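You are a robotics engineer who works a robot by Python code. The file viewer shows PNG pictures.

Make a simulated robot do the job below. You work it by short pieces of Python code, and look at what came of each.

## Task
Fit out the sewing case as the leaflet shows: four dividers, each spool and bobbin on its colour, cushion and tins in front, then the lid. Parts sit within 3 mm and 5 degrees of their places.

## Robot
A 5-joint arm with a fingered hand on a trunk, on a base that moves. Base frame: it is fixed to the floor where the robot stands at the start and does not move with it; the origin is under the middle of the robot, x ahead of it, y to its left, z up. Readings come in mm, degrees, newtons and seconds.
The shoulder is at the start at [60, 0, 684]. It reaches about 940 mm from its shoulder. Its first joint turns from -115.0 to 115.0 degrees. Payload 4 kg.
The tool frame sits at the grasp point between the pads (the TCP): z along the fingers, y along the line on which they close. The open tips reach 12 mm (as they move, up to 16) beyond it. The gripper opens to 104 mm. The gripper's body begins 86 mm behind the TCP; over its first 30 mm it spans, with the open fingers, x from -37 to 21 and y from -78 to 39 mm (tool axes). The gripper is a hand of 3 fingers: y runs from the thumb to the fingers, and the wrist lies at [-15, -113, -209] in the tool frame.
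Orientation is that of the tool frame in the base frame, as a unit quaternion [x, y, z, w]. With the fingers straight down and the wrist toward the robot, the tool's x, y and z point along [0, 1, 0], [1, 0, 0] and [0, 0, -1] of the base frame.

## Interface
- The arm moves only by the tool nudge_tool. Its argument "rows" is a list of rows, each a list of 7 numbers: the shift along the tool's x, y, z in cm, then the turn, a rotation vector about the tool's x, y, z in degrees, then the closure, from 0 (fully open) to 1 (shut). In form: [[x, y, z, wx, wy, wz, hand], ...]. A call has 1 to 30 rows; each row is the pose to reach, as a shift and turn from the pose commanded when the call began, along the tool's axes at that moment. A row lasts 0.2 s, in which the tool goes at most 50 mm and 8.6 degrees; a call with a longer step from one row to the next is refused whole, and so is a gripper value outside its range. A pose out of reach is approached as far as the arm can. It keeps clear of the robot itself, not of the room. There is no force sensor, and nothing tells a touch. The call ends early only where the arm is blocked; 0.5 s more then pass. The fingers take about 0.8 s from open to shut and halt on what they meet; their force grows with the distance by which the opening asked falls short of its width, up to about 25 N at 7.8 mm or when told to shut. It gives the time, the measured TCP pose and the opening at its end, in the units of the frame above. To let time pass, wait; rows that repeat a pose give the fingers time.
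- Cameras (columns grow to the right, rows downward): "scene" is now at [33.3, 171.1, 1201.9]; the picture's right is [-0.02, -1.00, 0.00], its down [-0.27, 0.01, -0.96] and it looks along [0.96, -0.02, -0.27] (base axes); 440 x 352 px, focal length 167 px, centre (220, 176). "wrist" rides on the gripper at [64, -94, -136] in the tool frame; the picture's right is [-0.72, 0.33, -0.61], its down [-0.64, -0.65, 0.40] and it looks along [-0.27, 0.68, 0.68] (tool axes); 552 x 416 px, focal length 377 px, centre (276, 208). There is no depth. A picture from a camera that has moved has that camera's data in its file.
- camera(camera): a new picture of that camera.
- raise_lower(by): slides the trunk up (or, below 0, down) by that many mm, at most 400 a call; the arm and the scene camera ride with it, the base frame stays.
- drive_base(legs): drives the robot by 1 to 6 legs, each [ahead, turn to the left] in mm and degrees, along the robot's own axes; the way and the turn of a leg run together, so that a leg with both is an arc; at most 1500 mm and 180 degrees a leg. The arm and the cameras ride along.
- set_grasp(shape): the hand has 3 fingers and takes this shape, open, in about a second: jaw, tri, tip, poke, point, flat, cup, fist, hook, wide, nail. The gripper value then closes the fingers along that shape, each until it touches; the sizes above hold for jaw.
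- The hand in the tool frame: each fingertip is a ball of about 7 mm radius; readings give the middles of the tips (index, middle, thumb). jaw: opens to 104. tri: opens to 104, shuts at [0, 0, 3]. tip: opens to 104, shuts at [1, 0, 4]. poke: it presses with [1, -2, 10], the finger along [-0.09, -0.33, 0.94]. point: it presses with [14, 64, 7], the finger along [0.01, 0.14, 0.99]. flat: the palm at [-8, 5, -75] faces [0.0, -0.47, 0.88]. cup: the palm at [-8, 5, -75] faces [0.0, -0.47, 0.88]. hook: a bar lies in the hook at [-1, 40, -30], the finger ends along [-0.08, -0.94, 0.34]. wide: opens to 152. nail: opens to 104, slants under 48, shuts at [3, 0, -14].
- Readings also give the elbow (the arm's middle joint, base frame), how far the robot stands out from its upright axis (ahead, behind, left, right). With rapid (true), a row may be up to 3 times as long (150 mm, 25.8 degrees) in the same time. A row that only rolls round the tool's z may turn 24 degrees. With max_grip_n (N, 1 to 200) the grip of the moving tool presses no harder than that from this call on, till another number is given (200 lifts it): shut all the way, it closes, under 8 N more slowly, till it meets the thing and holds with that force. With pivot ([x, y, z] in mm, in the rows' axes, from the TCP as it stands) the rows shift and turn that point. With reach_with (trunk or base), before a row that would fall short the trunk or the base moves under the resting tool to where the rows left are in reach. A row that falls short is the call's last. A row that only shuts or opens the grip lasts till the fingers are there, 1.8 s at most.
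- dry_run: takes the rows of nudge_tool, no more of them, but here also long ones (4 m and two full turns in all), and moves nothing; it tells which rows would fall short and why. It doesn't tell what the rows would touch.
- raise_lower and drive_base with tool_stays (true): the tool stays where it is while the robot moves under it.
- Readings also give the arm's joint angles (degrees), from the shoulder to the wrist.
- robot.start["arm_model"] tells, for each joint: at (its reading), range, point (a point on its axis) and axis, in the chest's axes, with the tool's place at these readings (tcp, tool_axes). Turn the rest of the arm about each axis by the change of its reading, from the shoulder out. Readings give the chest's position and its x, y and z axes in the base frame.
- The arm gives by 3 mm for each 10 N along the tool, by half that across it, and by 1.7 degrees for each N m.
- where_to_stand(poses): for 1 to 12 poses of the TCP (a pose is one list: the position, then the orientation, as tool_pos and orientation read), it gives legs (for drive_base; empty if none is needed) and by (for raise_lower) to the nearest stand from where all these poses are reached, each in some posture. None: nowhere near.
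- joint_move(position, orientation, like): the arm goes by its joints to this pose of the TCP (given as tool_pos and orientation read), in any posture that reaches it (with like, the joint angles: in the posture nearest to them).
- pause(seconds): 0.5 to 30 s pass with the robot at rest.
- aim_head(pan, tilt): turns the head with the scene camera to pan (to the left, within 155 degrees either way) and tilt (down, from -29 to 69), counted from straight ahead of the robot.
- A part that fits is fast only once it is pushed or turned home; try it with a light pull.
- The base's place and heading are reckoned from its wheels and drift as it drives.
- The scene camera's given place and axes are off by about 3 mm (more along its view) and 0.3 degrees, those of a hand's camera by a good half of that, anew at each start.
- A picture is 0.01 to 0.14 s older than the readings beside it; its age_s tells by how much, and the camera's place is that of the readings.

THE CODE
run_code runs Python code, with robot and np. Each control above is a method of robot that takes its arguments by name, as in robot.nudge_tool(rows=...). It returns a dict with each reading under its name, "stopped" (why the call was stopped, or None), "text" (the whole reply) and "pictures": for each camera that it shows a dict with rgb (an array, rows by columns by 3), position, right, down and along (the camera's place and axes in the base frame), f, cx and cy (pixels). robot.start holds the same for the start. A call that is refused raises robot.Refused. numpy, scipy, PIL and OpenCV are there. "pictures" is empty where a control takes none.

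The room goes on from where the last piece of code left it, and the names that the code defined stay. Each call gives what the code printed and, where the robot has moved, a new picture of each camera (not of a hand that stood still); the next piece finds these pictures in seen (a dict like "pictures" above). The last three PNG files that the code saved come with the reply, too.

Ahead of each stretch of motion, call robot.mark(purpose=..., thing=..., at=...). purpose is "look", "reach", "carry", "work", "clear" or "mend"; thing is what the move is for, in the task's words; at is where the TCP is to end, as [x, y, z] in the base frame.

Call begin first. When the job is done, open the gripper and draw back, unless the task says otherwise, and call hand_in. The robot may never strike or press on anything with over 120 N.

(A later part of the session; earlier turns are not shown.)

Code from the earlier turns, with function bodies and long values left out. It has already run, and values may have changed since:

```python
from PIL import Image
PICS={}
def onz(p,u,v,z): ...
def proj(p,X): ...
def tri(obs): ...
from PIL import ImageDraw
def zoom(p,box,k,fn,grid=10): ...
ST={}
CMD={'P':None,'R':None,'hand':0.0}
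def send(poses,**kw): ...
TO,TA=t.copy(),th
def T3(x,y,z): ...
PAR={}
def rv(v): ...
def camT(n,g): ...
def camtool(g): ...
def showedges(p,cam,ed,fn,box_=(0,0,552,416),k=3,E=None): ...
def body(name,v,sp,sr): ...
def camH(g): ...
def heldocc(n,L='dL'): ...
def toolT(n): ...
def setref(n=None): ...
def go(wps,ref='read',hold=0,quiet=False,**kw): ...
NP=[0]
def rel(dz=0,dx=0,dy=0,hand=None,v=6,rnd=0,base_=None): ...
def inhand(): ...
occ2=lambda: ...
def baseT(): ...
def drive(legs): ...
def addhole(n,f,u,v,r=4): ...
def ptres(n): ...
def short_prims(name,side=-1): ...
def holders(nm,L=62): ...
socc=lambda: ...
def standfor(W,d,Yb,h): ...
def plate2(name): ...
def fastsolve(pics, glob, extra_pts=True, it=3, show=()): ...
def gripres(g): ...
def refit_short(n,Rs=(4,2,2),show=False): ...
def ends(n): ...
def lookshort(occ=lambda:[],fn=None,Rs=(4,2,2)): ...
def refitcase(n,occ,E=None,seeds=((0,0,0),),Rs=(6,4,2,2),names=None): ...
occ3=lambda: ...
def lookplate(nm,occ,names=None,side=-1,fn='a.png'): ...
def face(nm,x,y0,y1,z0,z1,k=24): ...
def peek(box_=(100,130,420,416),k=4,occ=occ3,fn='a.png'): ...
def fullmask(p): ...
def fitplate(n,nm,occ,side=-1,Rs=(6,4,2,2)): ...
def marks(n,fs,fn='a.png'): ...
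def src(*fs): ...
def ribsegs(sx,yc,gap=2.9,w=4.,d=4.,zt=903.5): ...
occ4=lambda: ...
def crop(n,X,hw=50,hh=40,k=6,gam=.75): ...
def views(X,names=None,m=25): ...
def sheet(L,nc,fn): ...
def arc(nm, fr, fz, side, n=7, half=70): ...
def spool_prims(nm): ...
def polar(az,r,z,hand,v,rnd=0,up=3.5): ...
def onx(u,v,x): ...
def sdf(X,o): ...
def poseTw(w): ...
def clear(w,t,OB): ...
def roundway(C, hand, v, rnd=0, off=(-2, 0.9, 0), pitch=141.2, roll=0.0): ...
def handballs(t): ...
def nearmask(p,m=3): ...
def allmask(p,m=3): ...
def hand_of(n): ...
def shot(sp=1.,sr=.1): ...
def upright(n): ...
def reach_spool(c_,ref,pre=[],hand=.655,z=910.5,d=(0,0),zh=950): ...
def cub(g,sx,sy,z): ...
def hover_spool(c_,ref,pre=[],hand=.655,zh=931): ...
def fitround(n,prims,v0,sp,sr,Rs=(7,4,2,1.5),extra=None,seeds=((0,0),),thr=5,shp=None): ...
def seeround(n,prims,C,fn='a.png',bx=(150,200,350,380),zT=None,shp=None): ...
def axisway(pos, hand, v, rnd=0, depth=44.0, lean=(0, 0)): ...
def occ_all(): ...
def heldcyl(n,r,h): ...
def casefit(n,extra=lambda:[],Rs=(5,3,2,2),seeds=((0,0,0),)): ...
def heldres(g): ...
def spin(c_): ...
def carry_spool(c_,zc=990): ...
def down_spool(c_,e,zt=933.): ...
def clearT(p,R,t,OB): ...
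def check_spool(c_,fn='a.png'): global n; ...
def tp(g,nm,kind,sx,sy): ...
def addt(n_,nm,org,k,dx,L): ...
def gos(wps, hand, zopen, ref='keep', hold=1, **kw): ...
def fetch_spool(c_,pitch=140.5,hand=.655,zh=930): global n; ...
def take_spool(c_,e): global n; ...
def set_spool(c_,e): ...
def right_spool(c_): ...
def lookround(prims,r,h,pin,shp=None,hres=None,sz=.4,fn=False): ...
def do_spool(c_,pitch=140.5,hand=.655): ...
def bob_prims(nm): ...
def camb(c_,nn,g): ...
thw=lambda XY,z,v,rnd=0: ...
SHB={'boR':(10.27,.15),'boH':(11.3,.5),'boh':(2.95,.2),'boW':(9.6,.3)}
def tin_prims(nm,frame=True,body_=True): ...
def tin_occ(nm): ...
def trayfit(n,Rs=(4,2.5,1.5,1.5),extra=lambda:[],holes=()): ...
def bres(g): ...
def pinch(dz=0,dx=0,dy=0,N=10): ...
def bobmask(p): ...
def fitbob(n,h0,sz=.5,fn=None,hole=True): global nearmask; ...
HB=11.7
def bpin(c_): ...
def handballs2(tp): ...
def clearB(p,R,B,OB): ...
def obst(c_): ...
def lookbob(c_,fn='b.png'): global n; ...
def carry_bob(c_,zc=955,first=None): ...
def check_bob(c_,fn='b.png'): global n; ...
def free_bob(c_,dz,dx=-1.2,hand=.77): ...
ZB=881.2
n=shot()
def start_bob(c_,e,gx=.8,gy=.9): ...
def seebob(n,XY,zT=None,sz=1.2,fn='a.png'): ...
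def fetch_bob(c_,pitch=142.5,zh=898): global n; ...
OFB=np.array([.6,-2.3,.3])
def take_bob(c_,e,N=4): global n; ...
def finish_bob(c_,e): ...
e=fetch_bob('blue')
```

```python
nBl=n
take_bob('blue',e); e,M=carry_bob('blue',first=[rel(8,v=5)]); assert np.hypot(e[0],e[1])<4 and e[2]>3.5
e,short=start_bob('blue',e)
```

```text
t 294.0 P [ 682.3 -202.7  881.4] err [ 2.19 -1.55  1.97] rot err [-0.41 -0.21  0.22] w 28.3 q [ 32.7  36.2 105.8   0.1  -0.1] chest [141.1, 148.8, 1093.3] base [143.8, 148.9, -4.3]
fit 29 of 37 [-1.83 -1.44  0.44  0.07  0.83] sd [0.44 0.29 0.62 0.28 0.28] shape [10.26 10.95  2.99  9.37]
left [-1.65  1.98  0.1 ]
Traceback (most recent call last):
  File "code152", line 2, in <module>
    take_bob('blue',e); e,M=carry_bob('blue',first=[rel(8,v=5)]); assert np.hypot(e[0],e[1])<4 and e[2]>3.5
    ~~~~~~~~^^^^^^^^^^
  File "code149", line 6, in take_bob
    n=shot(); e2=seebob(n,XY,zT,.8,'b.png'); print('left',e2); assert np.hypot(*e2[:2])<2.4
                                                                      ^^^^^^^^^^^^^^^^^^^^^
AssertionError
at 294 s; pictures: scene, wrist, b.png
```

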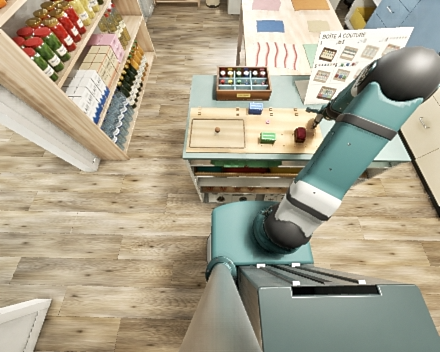

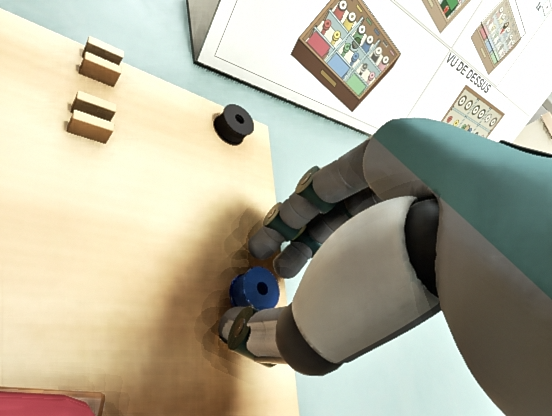

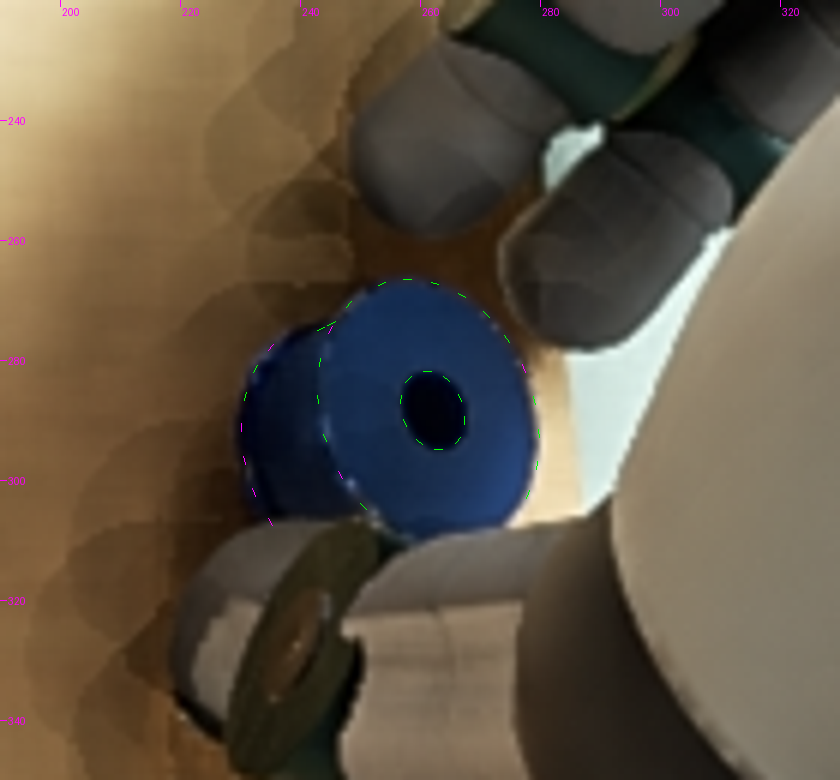

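```python
h0=inhand(); pinch(-.3,-1.1,1.3,4); tp=np.array(ST['fingertips']); assert 22<(tp[0,1]+tp[1,1])/2-tp[2,1]<36
n=shot(); fitbob(n,[0,-2.3,.1,0,1,0],.3,'a.png')
e,M=carry_bob('blue',first=[rel(8,v=5)]); assert np.hypot(e[0],e[1])<4 and e[2]>3.5
e,short=start_bob('blue',e)
```

```text
295.3 7.3 [[5.4, 6.7, 5.4], [-11.4, 9.7, 4.6], [0.0, -20.2, 4.1]]
fit 17 of 18 [-4.58 -3.91  0.08  0.01  1.28] sd [0.22 0.17 0.29 0.93 1.75] shape [10.25 11.34  3.04  9.6 ]
room at hover [(15.6, 'c31'), (16.5, 'c30')] [-0.1  65.69 40.87 35.19  0.01]
t 299.2 P [994.6 100.3 925.8] err [ 1.59  0.43 -1.52] rot err [-0.04 -0.26  0.33] w 11.9 q [-0.2 66.  40.6 34.8 -0.2] chest [141.5, 148.6, 1093.2] base [143.7, 148.9, -4.3]
fit 11 of 13 [-2.22 -6.14  0.08  3.02  1.58] sd [0.29 0.2  0.34 1.   1.78] shape [10.26 11.5   2.88  9.6 ]
case 131 of 161 [-0.45  0.29  0.1   0.17 -0.06 -0.29]
underside from pin [ 1.45 -1.56  5.51] lean [ 0.13 -2.95] TCP [ 456.76 -306.18  925.77] w 11.9
t 300.1 P [993.9 102.3 921.2] err [1.89 0.9  0.59] rot err [-0.14 -0.37  0.21] w 12.0 q [-0.3 66.1 41.1 34.1 -0.1] chest [141.2, 148.7, 1093.3] base [143.8, 148.9, -4.3]
fit 13 of 13 [-1.77 -6.29  0.11  1.08  2.12] sd [0.33 0.2  0.34 1.08 1.99] shape [10.36 11.61  2.96  9.42]
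case 135 of 164 [-1.42 -0.73  0.75  0.08 -0.06 -0.3 ]
underside from pin [ 1.46 -0.33  1.44] lean [ 0.47 -1.04] TCP [ 456.38 -304.42  921.67] w 12.0
shift in hand [ 0.45 -0.14  0.03 -1.94  0.54  0.  ] short by 2.6153596827819685
at 300 s; pictures: scene, wrist, a.png, b.png
```

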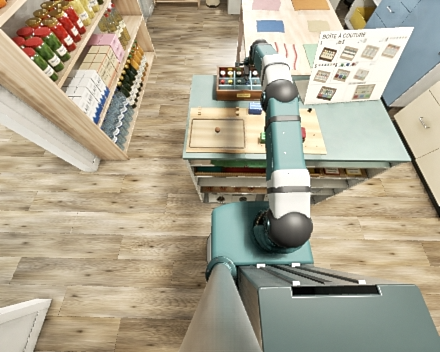

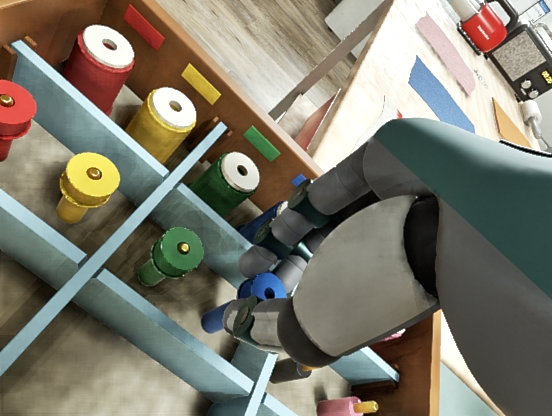

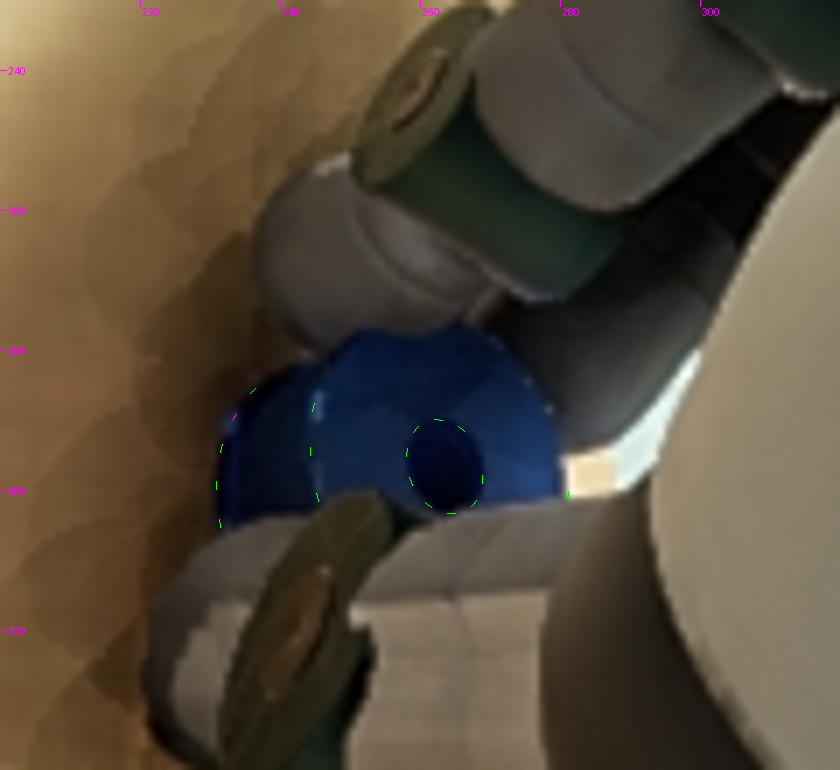

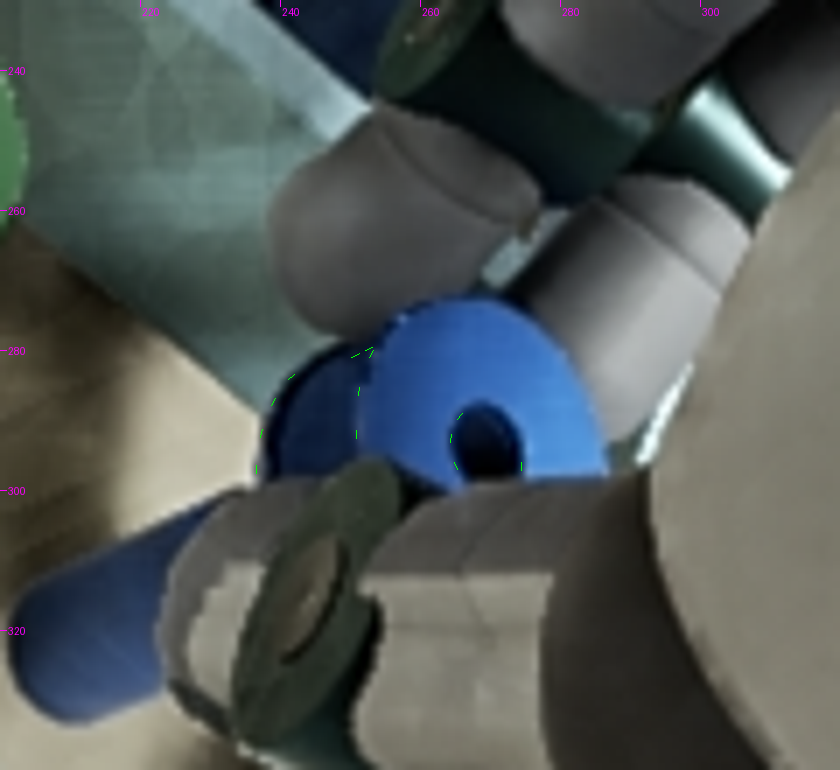

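```python
print(ST['fingertips']); hk=inhand()
for nn in (f'p{NP[0]-1}',n):
    for z0 in (0.,3.):
        v=hk.copy(); v[:3]+=np.array([-.68,.45,1])*(z0-v[2])
        ed=fitround(nn,bob_prims,v,(2,2,3),(3,3,.001),Rs=(2.5,2,1.5,1.5),shp={**SHB,'boR':(10.24,.04),'boH':(11.4,.25)},thr=4)
        o,M=heldocc(nn); print('    ',nn,'underside',o-HB*M[:,2]-bpin('blue'))
im=zoom(PICS[n],(200,230,320,340),9,None,10); d=ImageDraw.Draw(im); ct=camtool(PAR)
for t in PICS[n]['tips']:
    u,v=proj(ct,t)[0]; r=7*376.8/((t-ct['position'])@ct['along'])*9; x,y=(u-200)*9,(v-230)*9; d.ellipse([x-r,y-r,x+r,y+r],outline=(255,255,0))
for (nm,f,i,Q,N) in ed:
    for a_ in proj(camH(PAR),f(PAR,camH(PAR))[0]): x,y=(a_-(200,230))*9; d.ellipse([x-2,y-2,x+2,y+2],fill=(0,255,0))
Image.fromarray((255*(np.array(im)/255.)**.7).astype(np.uint8)).save('a.png')
```

```text
[[5.8, 8.6, 3.5], [-10.6, 11.5, 4.0], [0.4, -16.7, 3.6]]
fit 23 of 26 [-1.91 -6.37 -0.27  4.3  -0.22] sd [0.85 0.56 1.2  0.82 1.26] shape [10.23 11.5   2.99  9.76]
     p94 underside [ 2.13 -1.51  5.2 ]
fit 23 of 26 [-2.8  -5.79  0.98  4.4   0.18] sd [0.85 0.56 1.2  0.82 1.25] shape [10.23 11.39  3.    9.79]
     p94 underside [ 1.11 -0.94  6.42]
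fit 25 of 25 [-2.6  -5.61  1.52  0.63  1.25] sd [0.86 0.57 1.22 0.8  1.24] shape [10.25 11.62  3.    9.12]
     p95 underside [0.74 0.24 2.82]
fit 22 of 25 [-3.39 -5.09  2.61  1.3   1.07] sd [0.86 0.56 1.21 0.8  1.24] shape [10.23 11.47  3.01  9.59]
     p95 underside [-0.07  0.86  3.89]
at 300 s; pictures: a.png
```

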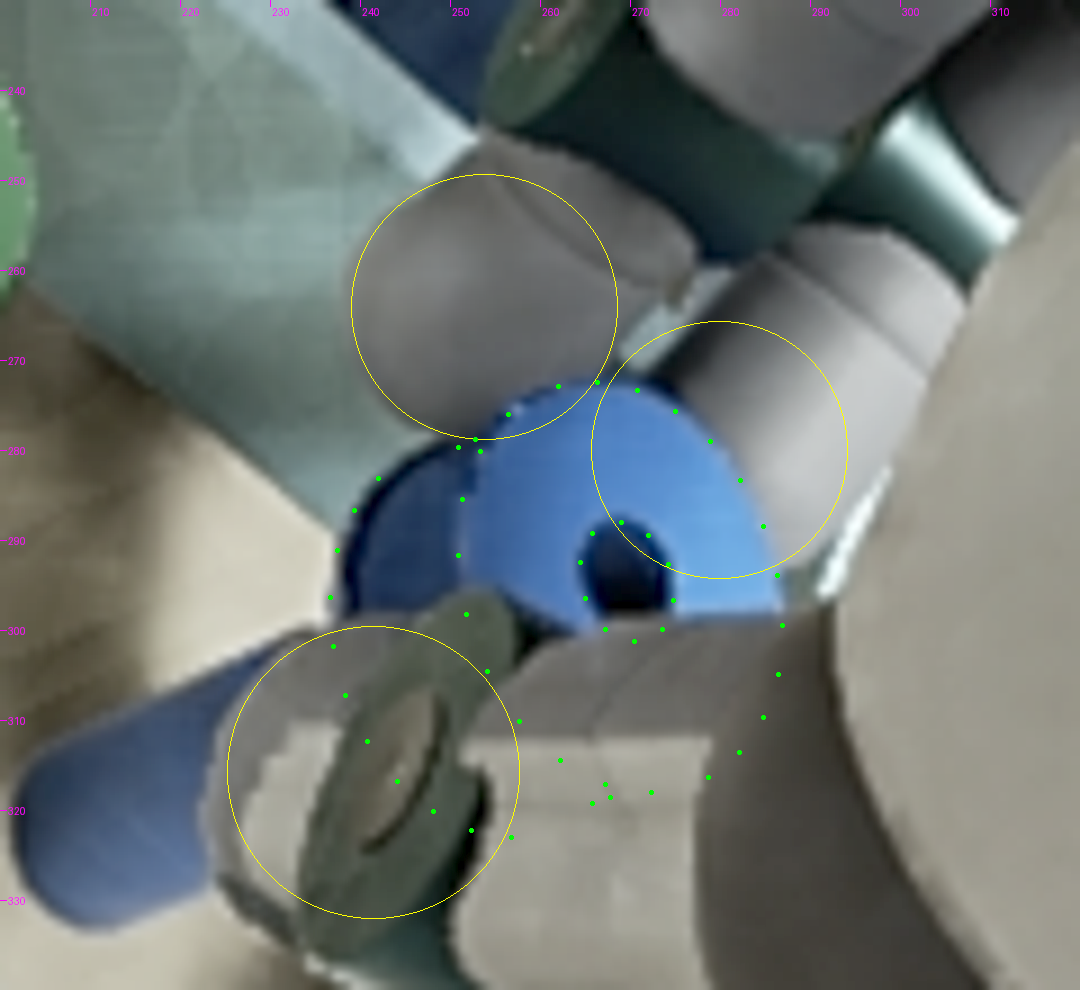

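```python
def lookbob2(c_,fn='b.png',sz=.3):
    global n
    h0=inhand(); n=shot(); ed=fitround(n,bob_prims,h0,(1.5,1.5,sz),(3,3,.001),Rs=(3,2,1.5,1.5),shp=SHB,thr=4); casefit(n,lambda:heldcyl(n,10.3,HB))
    if fn: showedges(PICS[n],camH(PAR),ed,fn,(200,230,320,340),7)
    o,M=heldocc(n); e=o-HB*M[:,2]-bpin(c_); print('underside from pin',e,'lean',np.degrees(M[:2,2]),'TCP',toolT(n)[0],'w',ST['width']); return e,M
body('H',[-2.6,-5.6,1.5,.8,1.2,0],1,1); z0=toolT(n)[0][2]
go([rel(0,dx=-.7,dy=-.3,v=1,rnd=.2),rel(-3.5,dx=-.7,dy=-.3,v=2)],ref='keep',hold=1)
e,M=lookbob2('blue'); print(toolT(n)[0][2]-z0)
```

```text
t 301.1 P [992.5 101.9 916.5] err [ 1.22  0.72 -0.61] rot err [-0.05 -0.27  0.23] w 10.3 q [-0.3 66.1 41.9 33.4 -0.1] chest [141.5, 148.7, 1093.2] base [143.8, 148.9, -4.3]
fit 20 of 24 [-3.36 -5.74  1.49  2.13  1.01] sd [0.24 0.18 0.29 0.9  1.27] shape [10.21 11.76  3.02  9.74]
case 127 of 159 [-2.18  0.23  0.69  0.08 -0.03 -0.21]
underside from pin [-1.27  0.08 -2.23] lean [-0.53 -2.17] TCP [ 455.1  -304.73  916.66] w 10.3
-5.0123120480203625
at 301 s; pictures: scene, wrist, b.png
```

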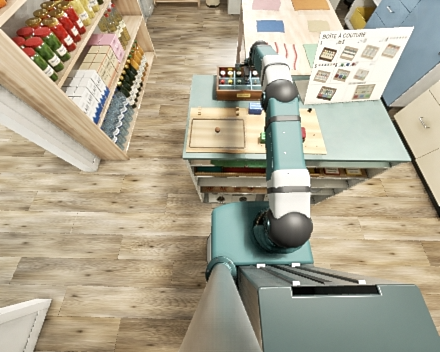

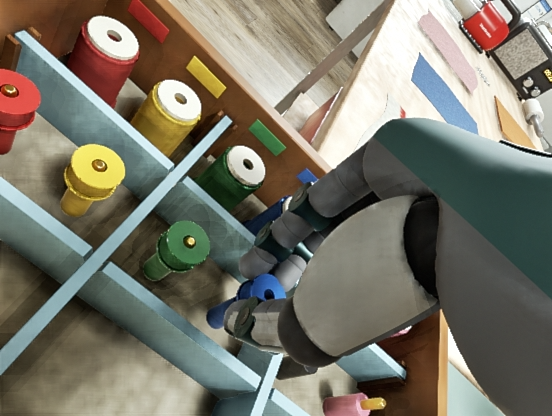

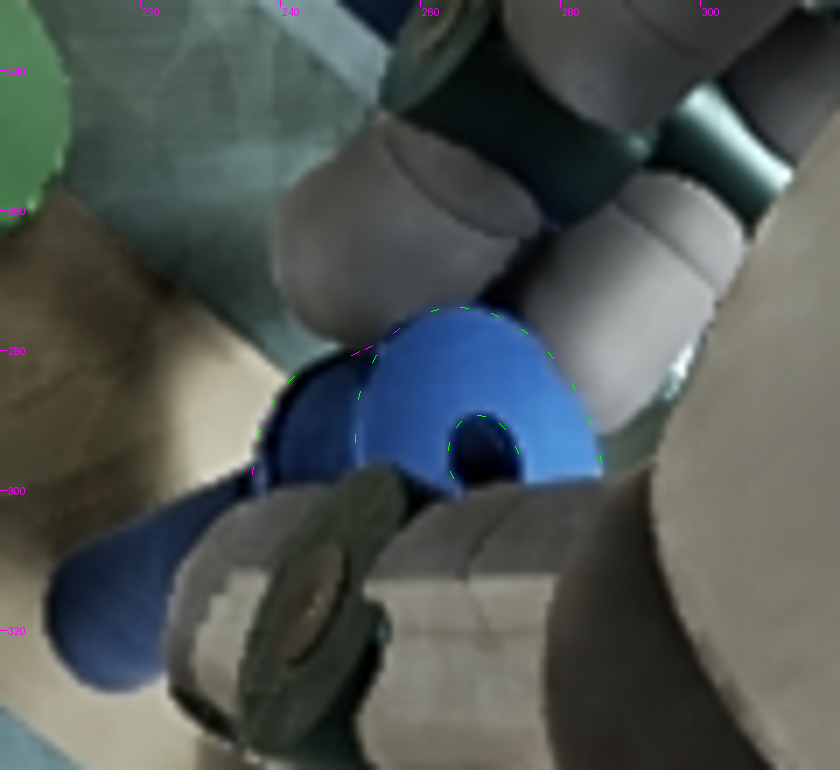

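```python
finish_bob('blue',np.array([-.8,0,e[2]]))
nG=[k for k in PICS if k[0]=='p' and abs(PICS[k]['pose'][0][1]+222.7)<.2][0]; print(nG,nBl)
cg,cb=camT(nG,PAR),camT(nBl,PAR)
print('foot',tri([(cg,163.5,148.5),(cb,184,81)]),'panel corner',tri([(cg,335,57),(cb,329,2)]),tri([(cg,273,132),(cb,277,70)]))
print('bottom edge',onz(cb,260,111,865),onz(cb,345,145,865))
```

```text
release at 910.25
fit 15 of 17 [-3.04 -5.32  1.4   0.04  0.25] sd [0.26 0.19 0.34 1.02 2.02] shape [10.21 11.16  2.66  9.48]
case 124 of 157 [-1.59 -0.53  0.68  0.05 -0.03 -0.23]
underside from pin [-0.06  0.14 -7.81] lean [-1.36 -0.07] TCP [ 455.83 -304.68  911.17] w 10.2
short by 0.9202849492521636 shift [ 0.33  0.41 -0.1  -2.09 -0.76  0.  ]
302.9 17.3 [[6.7, 12.7, 4.8], [-11.0, 16.7, 3.9], [0.3, -21.9, 3.4]]
case 130 of 149 [-1.08  0.08  0.29  0.04 -0.04 -0.29]
bobbin top from pin -0.01172444666121919 -0.3710027729931653 908.118416254436 19 TCP [ 454.47 -305.08  910.83]
p84 p91
foot (array([ 330.43, -617.64,  863.54]), [0.8, 0.8]) panel corner (array([ 376.15, -686.14,  942.  ]), [1.2, 1.2]) (array([ 346.95, -674.2 ,  894.6 ]), [1.0, 1.0])
bottom edge [ 333.64 -678.38  865.  ] [ 340.6  -775.73  865.  ]
at 303 s; pictures: scene, wrist, b.png
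```

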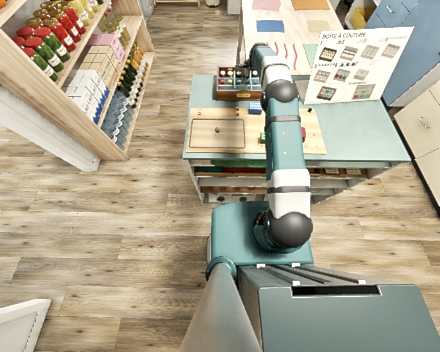

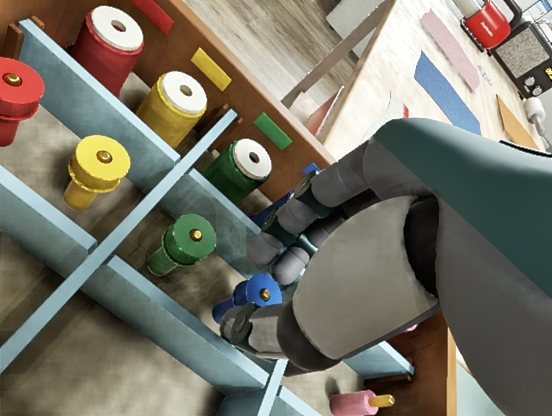

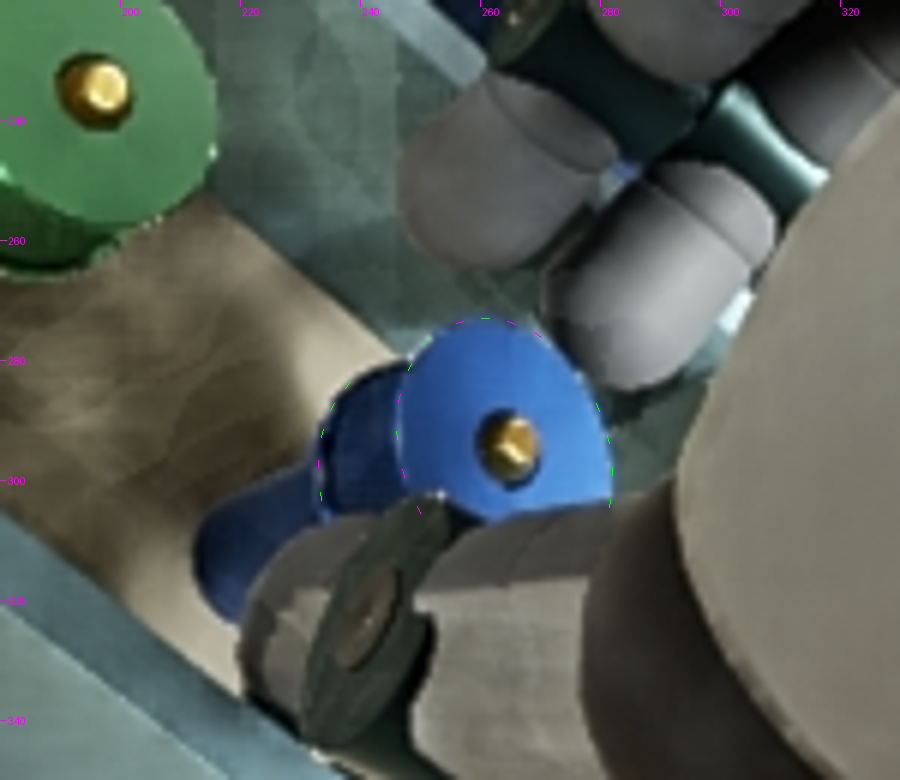

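```python
def fetch_bob(c_,pitch=142.5,zh=897.5,dx0=0,corr=(0,0)):
    global n
    X,Y=PAR['bo_'+c_+'x'],PAR['bo_'+c_+'y']; robot.mark(purpose='reach',thing=c_+' bobbin',at=T3(X,Y,881).tolist())
    setref(n); R=lambda z,v,rnd=0:roundway((X+corr[0],Y+corr[1],z),.73,v,rnd,off=(OFB[1],OFB[0],0),pitch=pitch)
    gos([rel(3,dx=dx0,v=5,rnd=1),rel(15,dx=dx0,v=14),rel(962-CMD['P'][2],v=28,rnd=25),R(950,45,30),R(zh,20)],.73,938)
    n=shot(); e=seebob(n,(X,Y)); print('to go',e); return e
OFB=np.array([.6,-2.3,-.3])
e=fetch_bob('black',dx0=-.8,corr=(-2,1.7))
```

```text
t 306.4 P [ 780.4 -203.7  897.3] err [ 3.99  0.24 -0.19] rot err [-0.03  0.25  0.35] w 24.2 q [27.9 45.  85.3 12.3 -0.3] chest [141.5, 148.5, 1093.3] base [143.8, 148.9, -4.3]
fit 33 of 34 [  0.49  -3.33 -16.52   0.21   0.37] sd [0.54 0.36 0.85 0.28 0.29] shape [10.21 11.8   3.08  9.82]
to go [ -0.48  -0.96 -16.22]
at 306 s; pictures: scene, wrist, a.png
```

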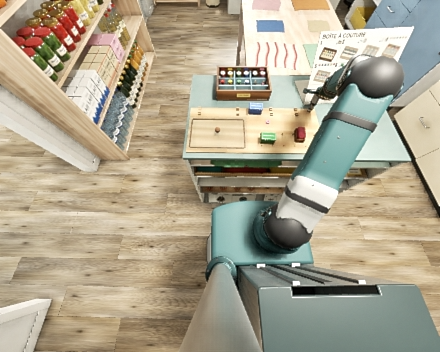

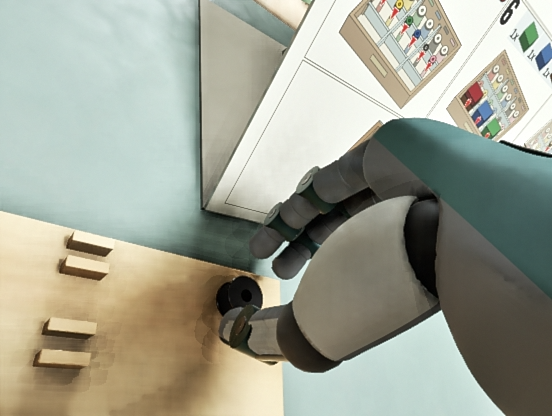

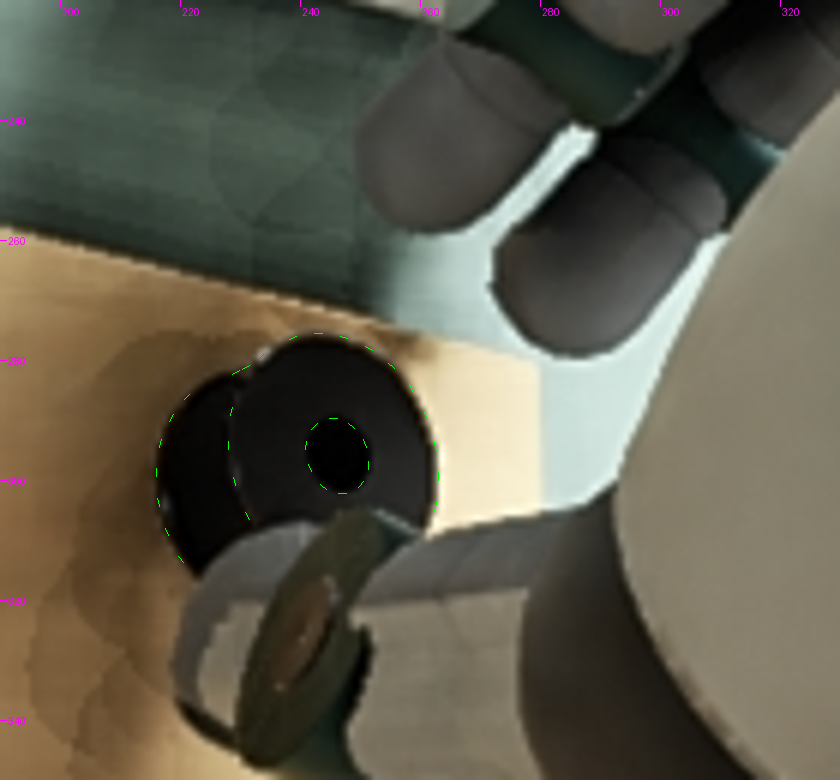

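```python
take_bob('black',e); e,M=carry_bob('black',first=[rel(8,v=5)]); print(ST['fingertips'])
```

```text
t 307.4 P [ 778.  -205.2  882.8] err [ 2.18 -0.36  1.52] rot err [-0.3   0.24  0.44] w 24.2 q [28.  46.5 85.5 10.6 -0.4] chest [141.4, 148.5, 1093.2] base [143.8, 148.9, -4.3]
fit 35 of 38 [ 0.94 -1.79 -0.99  0.42  0.47] sd [0.43 0.29 0.61 0.28 0.28] shape [10.19 11.85  3.07  9.87]
left [ 0.53  0.31 -0.69]
308.4 14.2 [[6.3, 14.2, 4.5], [-11.5, 15.1, 3.8], [0.4, -14.9, 2.4]]
fit 12 of 20 [ 0.59 -3.13 -0.95  2.1  -0.89] sd [0.25 0.18 0.29 1.01 1.55] shape [10.32 11.48  3.25 10.  ]
room at hover [(16.9, 'c31'), (17.0, 'c32')] [ 3.32 65.9  39.5  38.44 -3.57]
t 311.8 P [985.3  52.2 929.9] err [2.98 1.31 1.76] rot err [-0.2   0.01  0.4 ] w 12.0 q [ 3.2 66.8 37.5 39.4 -3.9] chest [141.5, 148.6, 1093.2] base [143.8, 148.9, -4.3]
fit 21 of 23 [ 0.44 -3.04 -0.98  1.2   1.95] sd [0.25 0.18 0.34 0.87 1.42] shape [10.14 11.64  3.08  9.58]
case 111 of 150 [-0.52 -0.33 -0.61  0.17 -0.08 -0.29]
underside from pin [-0.97  1.17  8.5 ] lean [2.78 1.06] TCP [ 452.39 -354.74  929.66] w 12.0
[[5.7, 13.0, 5.1], [-11.0, 14.2, 3.9], [-0.1, -15.9, 3.1]]
at 312 s; pictures: scene, wrist, a.png, b.png
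```

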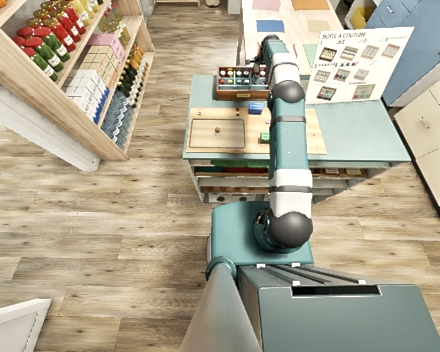

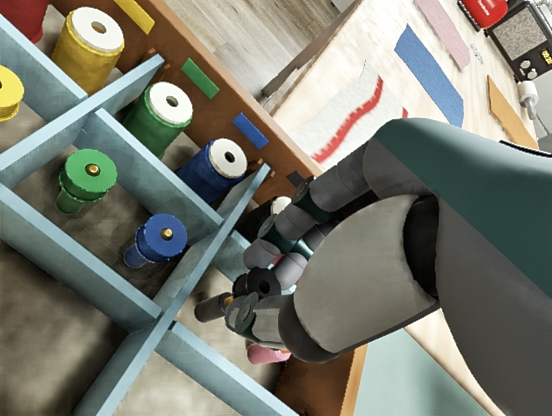

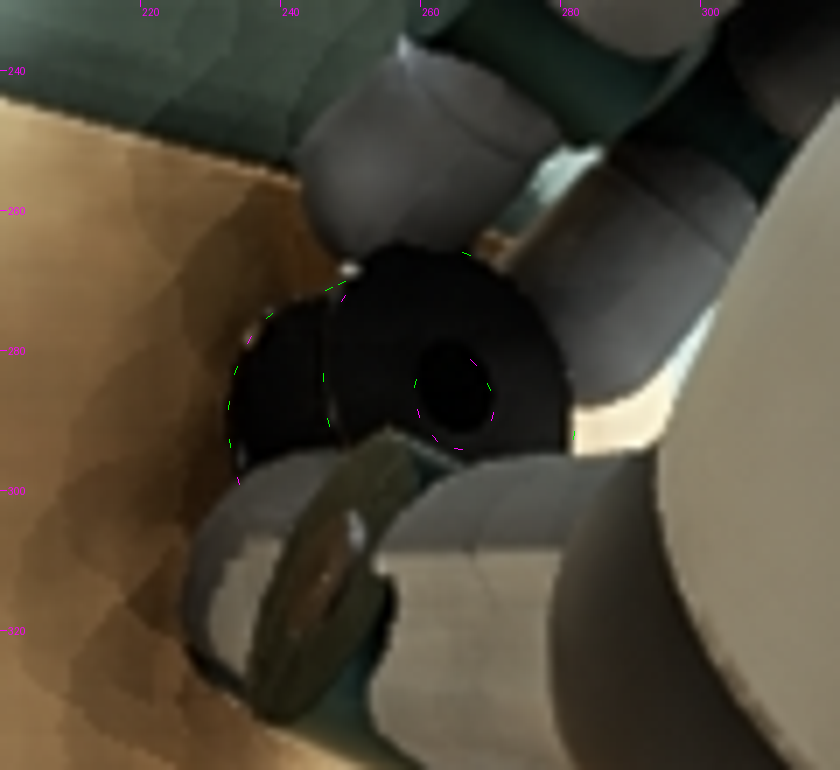

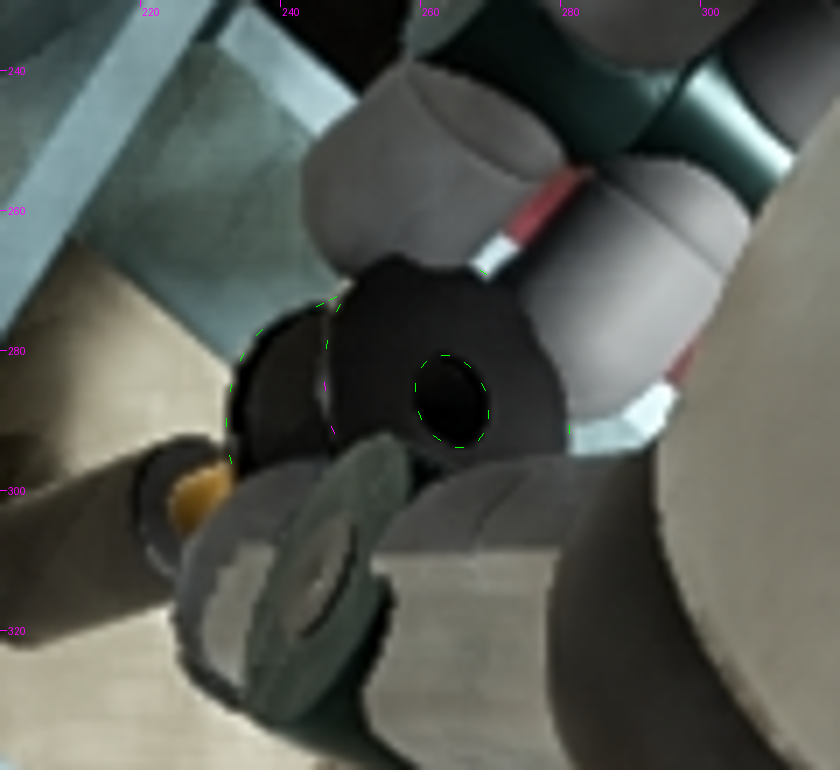

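```python
e,short=start_bob('black',e,.7,.8)
if short<1.5 and np.hypot(e[0],e[1])<1.3: finish_bob('black',e)
```

```text
t 313.0 P [984.9  50.9 919.1] err [2.01 1.01 0.66] rot err [-0.2   0.01  0.31] w 10.7 q [ 3.3 67.9 37.1 38.8 -3.9] chest [141.4, 148.6, 1093.2] base [143.8, 148.9, -4.3]
fit 18 of 22 [ 0.17 -3.11 -1.01  1.99  1.29] sd [0.25 0.18 0.34 0.89 1.64] shape [10.15 11.4   3.1   9.59]
case 103 of 135 [-2.5  -0.26  0.12  0.19 -0.08 -0.33]
underside from pin [-0.3  -0.21 -1.33] lean [2.21 0.14] TCP [ 453.21 -356.23  919.86] w 10.7
shift in hand [-0.27 -0.07 -0.03  0.8  -0.66  0.  ] short by -0.09530871907991312
release at 910.5
fit 4 of 9 [ 4.8  -4.9  -1.04  4.97  2.2 ] sd [0.31 0.28 0.34 1.62 1.64] shape [10.25 11.94  2.96  9.6 ]
case 91 of 126 [-2.01 -0.89  0.85  0.18 -0.06 -0.26]
underside from pin [  4.17  -1.37 -11.57] lean [ 3.09 -2.74] TCP [ 453.18 -356.32  909.62] w 10.6
short by -0.8783635220452197 shift [ 4.63 -1.79 -0.03  2.98  0.9   0.  ]
Traceback (most recent call last):
  File "code159", line 2, in <module>
    if short<1.5 and np.hypot(e[0],e[1])<1.3: finish_bob('black',e)
                                              ~~~~~~~~~~^^^^^^^^^^^
  File "code151", line 7, in finish_bob
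    assert short<2 and e[2]<-4.5 and np.hypot(e[0],e[1])<2 and np.abs(inhand()-h0)[:3].max()<1.5
           ^^^^^^^^^^^^^^^^^^^^^^^^^^^^^^^^^^^^^^^^^^^^^^^^^^^^^^^^^^^^^^^^^^^^^^^^^^^^^^^^^^^^^
AssertionError
at 314 s; pictures: scene, wrist, b.png
```

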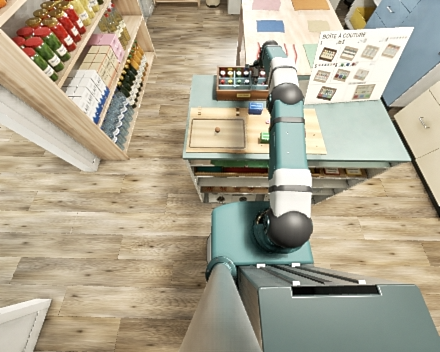

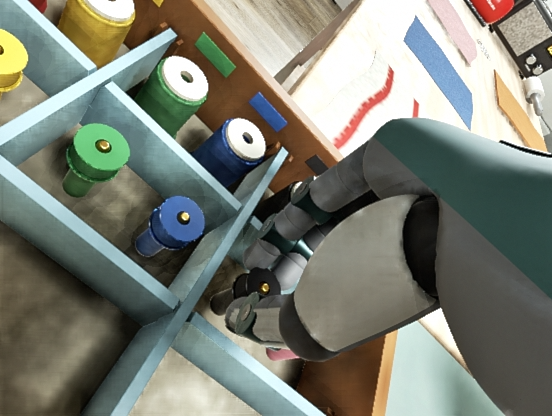

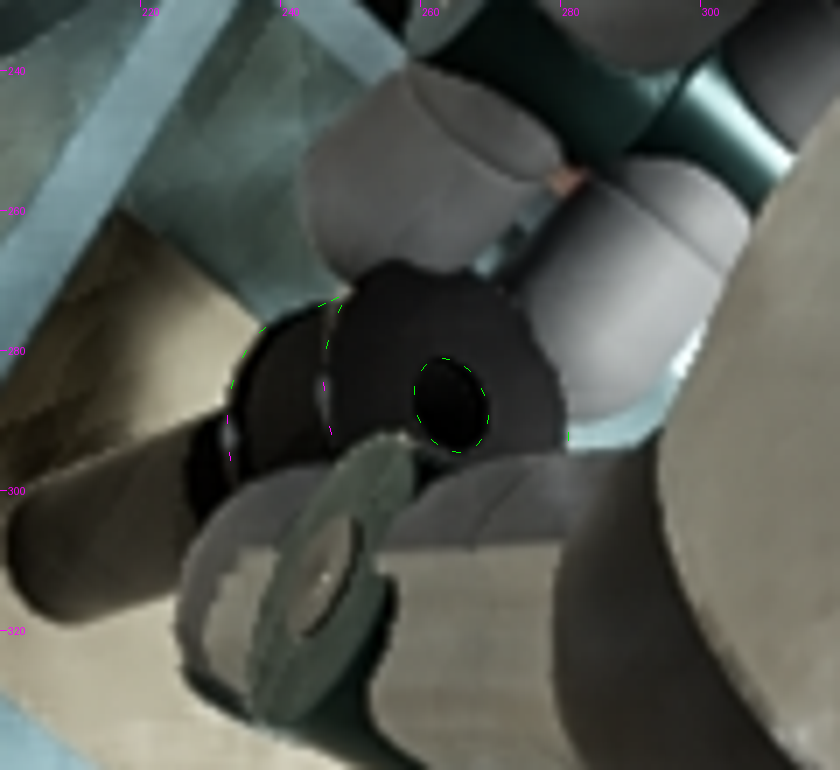

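```python
robot.mark(purpose='clear',thing='black bobbin',at=CMD['P'].tolist())
send([(CMD['P'].copy(),CMD['R'].copy(),.79)]*2); print(ST['clock'],ST['width'],ST['fingertips']); check_bob('black')
```

```text
315.9 22.0 [[5.9, 18.2, 4.1], [-11.4, 18.3, 4.3], [-1.3, -22.2, 2.8]]
case 93 of 120 [-1.4  -1.27 -1.21  0.06  0.14 -0.21]
bobbin top from pin 0.4818265000139945 -0.49017515123409794 908.1659416494001 21 TCP [ 454.04 -356.8   909.84]
at 316 s; pictures: scene, wrist, b.png
```

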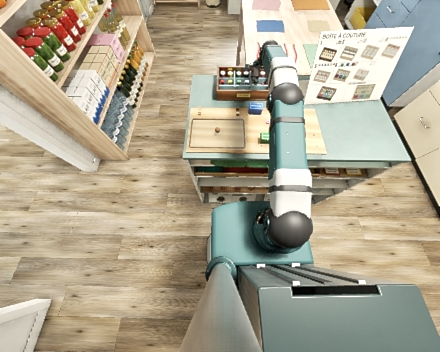

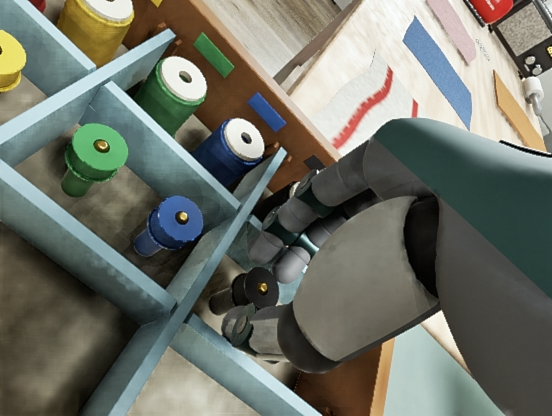

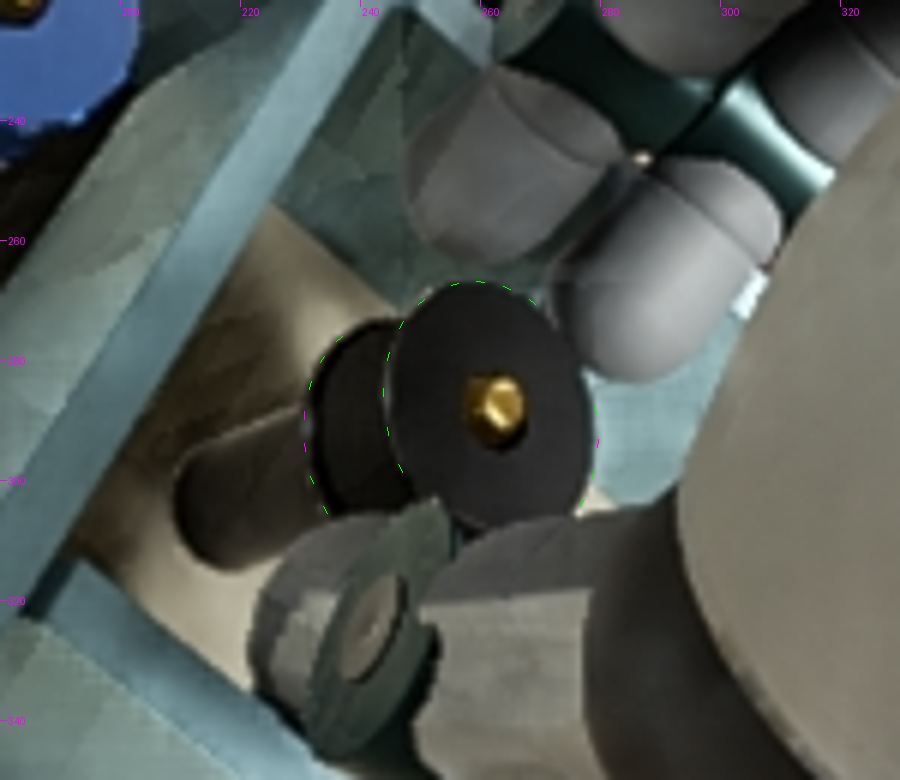

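```python
print(PAR['bo_pinkx'],PAR['bo_pinky'],inhand())
e=fetch_bob('pink')
```

```text
197.1344057907416 -409.1748018104121 [ 4.8  -4.9  -1.04  4.97  2.2   0.  ]
t 318.6 P [724.4  27.9 897.3] err [ 1.99 -1.49 -0.19] rot err [ 0.08  0.17 -0.11] w 28.6 q [  9.7  27.6 118.   -3.    0. ] chest [141.4, 148.6, 1093.3] base [143.8, 148.9, -4.3]
fit 32 of 36 [ -0.91  -1.1  -15.09  -0.22   0.33] sd [0.52 0.34 0.82 0.28 0.29] shape [10.24 11.66  2.9   9.84]
to go [ -1.26   1.39 -14.79]
at 319 s; pictures: scene, wrist, a.png
```

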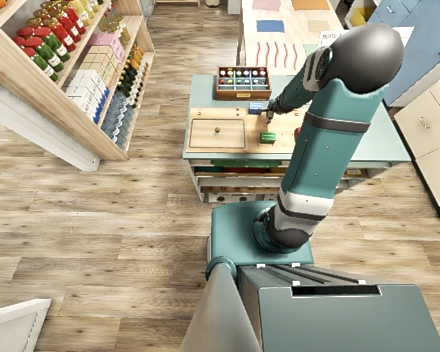

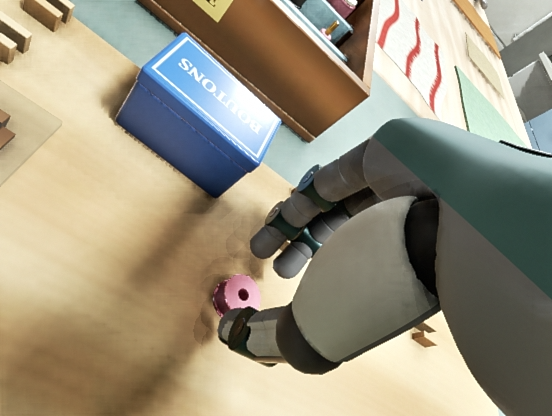

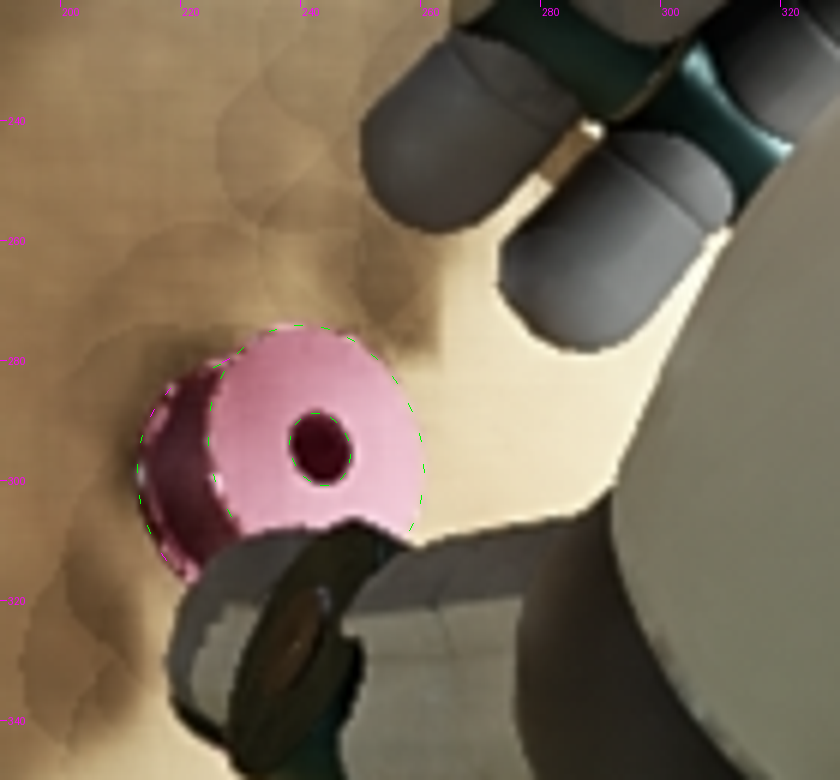

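```python
take_bob('pink',e)
```

```text
t 319.6 P [722.4  30.4 881.8] err [ 1.08 -0.52 -0.9 ] rot err [ 0.15  0.08 -0.08] w 28.6 q [  9.5  29.3 118.5  -5.1   0.1] chest [141.6, 148.6, 1093.2] base [143.8, 148.9, -4.3]
fit 32 of 39 [ 0.61 -2.52 -0.42 -0.1   0.42] sd [0.43 0.29 0.61 0.28 0.28] shape [10.25 10.59  2.91  9.4 ]
left [-0.02 -0.22 -0.12]
320.7 15.5 [[5.8, 15.4, 2.6], [-10.7, 14.4, 3.8], [0.5, -15.0, 3.4]]
fit 18 of 23 [ 1.15 -2.67 -0.39  1.01  3.14] sd [0.22 0.16 0.29 1.01 1.34] shape [10.28 11.64  2.96  9.88]
at 321 s; pictures: scene, wrist, b.png, a.png
```

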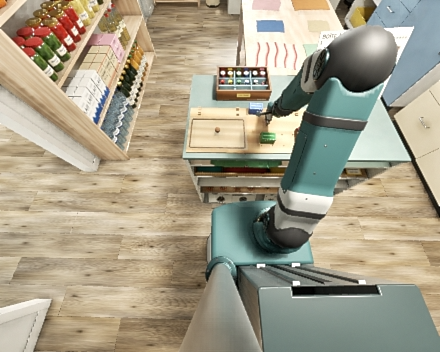

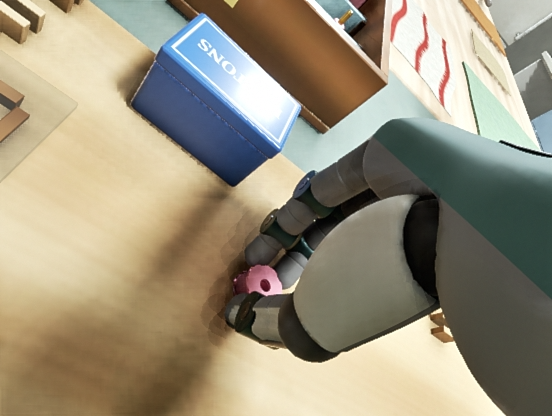

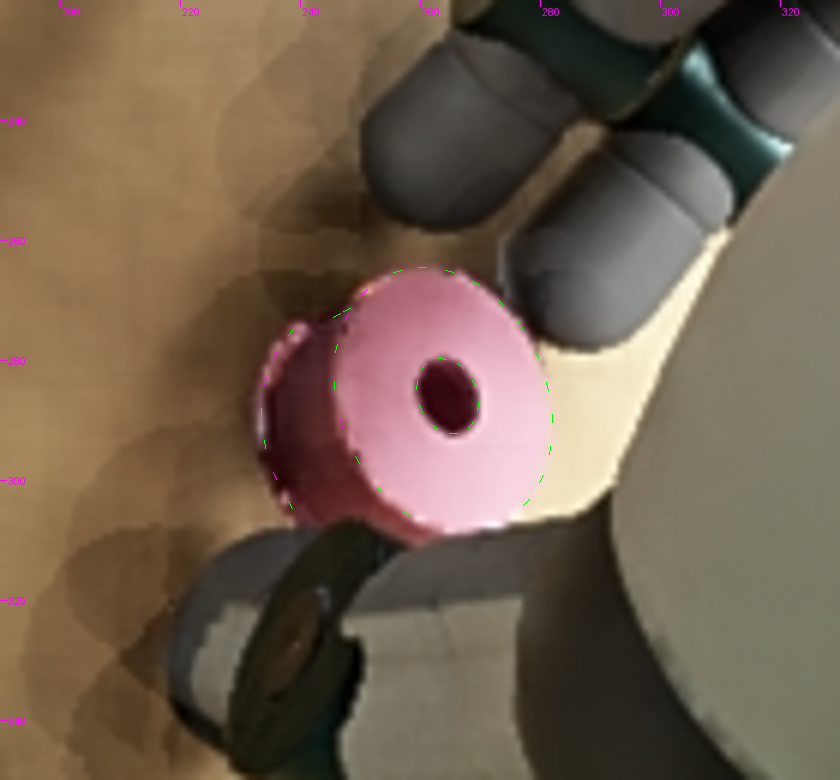

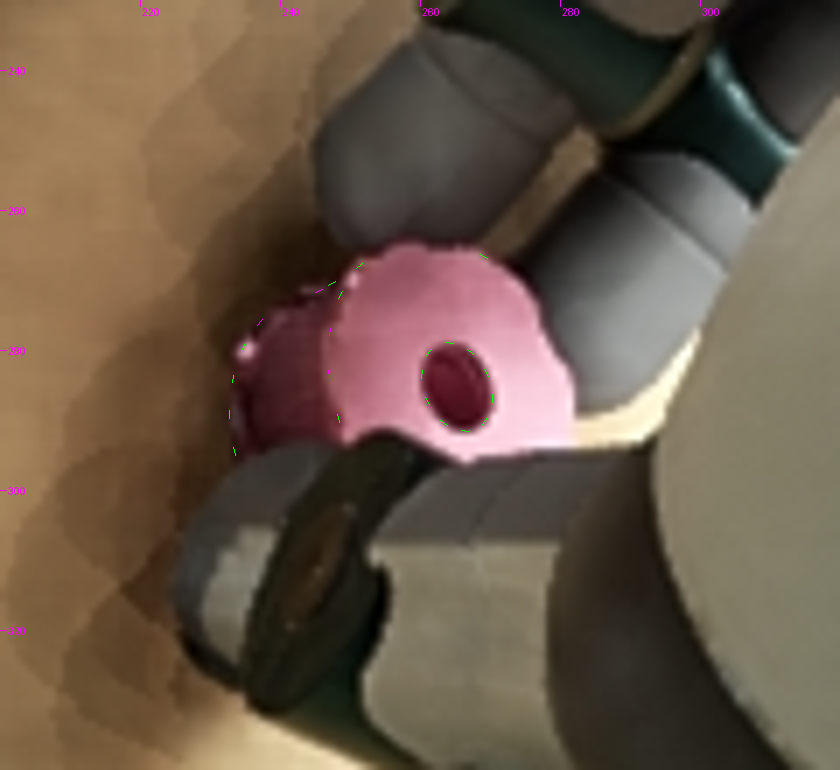

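```python
e,M=carry_bob('pink',first=[rel(8,v=5)])
```

```text
room at hover [(7.2, 'c7'), (15.3, 'c31')] [ 6.49 62.16 48.17 29.53 -1.57]
t 323.9 P [979.1   8.5 926.4] err [ 1.92 -0.43 -1.18] rot err [ 0.06  0.03 -0.07] w 14.5 q [ 6.5 63.  46.7 30.2 -1.4] chest [141.6, 148.5, 1093.2] base [143.7, 148.9, -4.3]
fit 16 of 20 [ 1.19 -2.94 -0.42 -1.51  2.09] sd [0.26 0.18 0.34 0.94 1.48] shape [10.22 11.03  2.93  9.55]
case 92 of 134 [-2.75  1.22  0.47  0.19 -0.06 -0.3 ]
underside from pin [-0.23 -0.64  6.69] lean [-0.94  2.34] TCP [ 451.87 -398.2   927.29] w 14.5
at 324 s; pictures: scene, wrist, b.png
```

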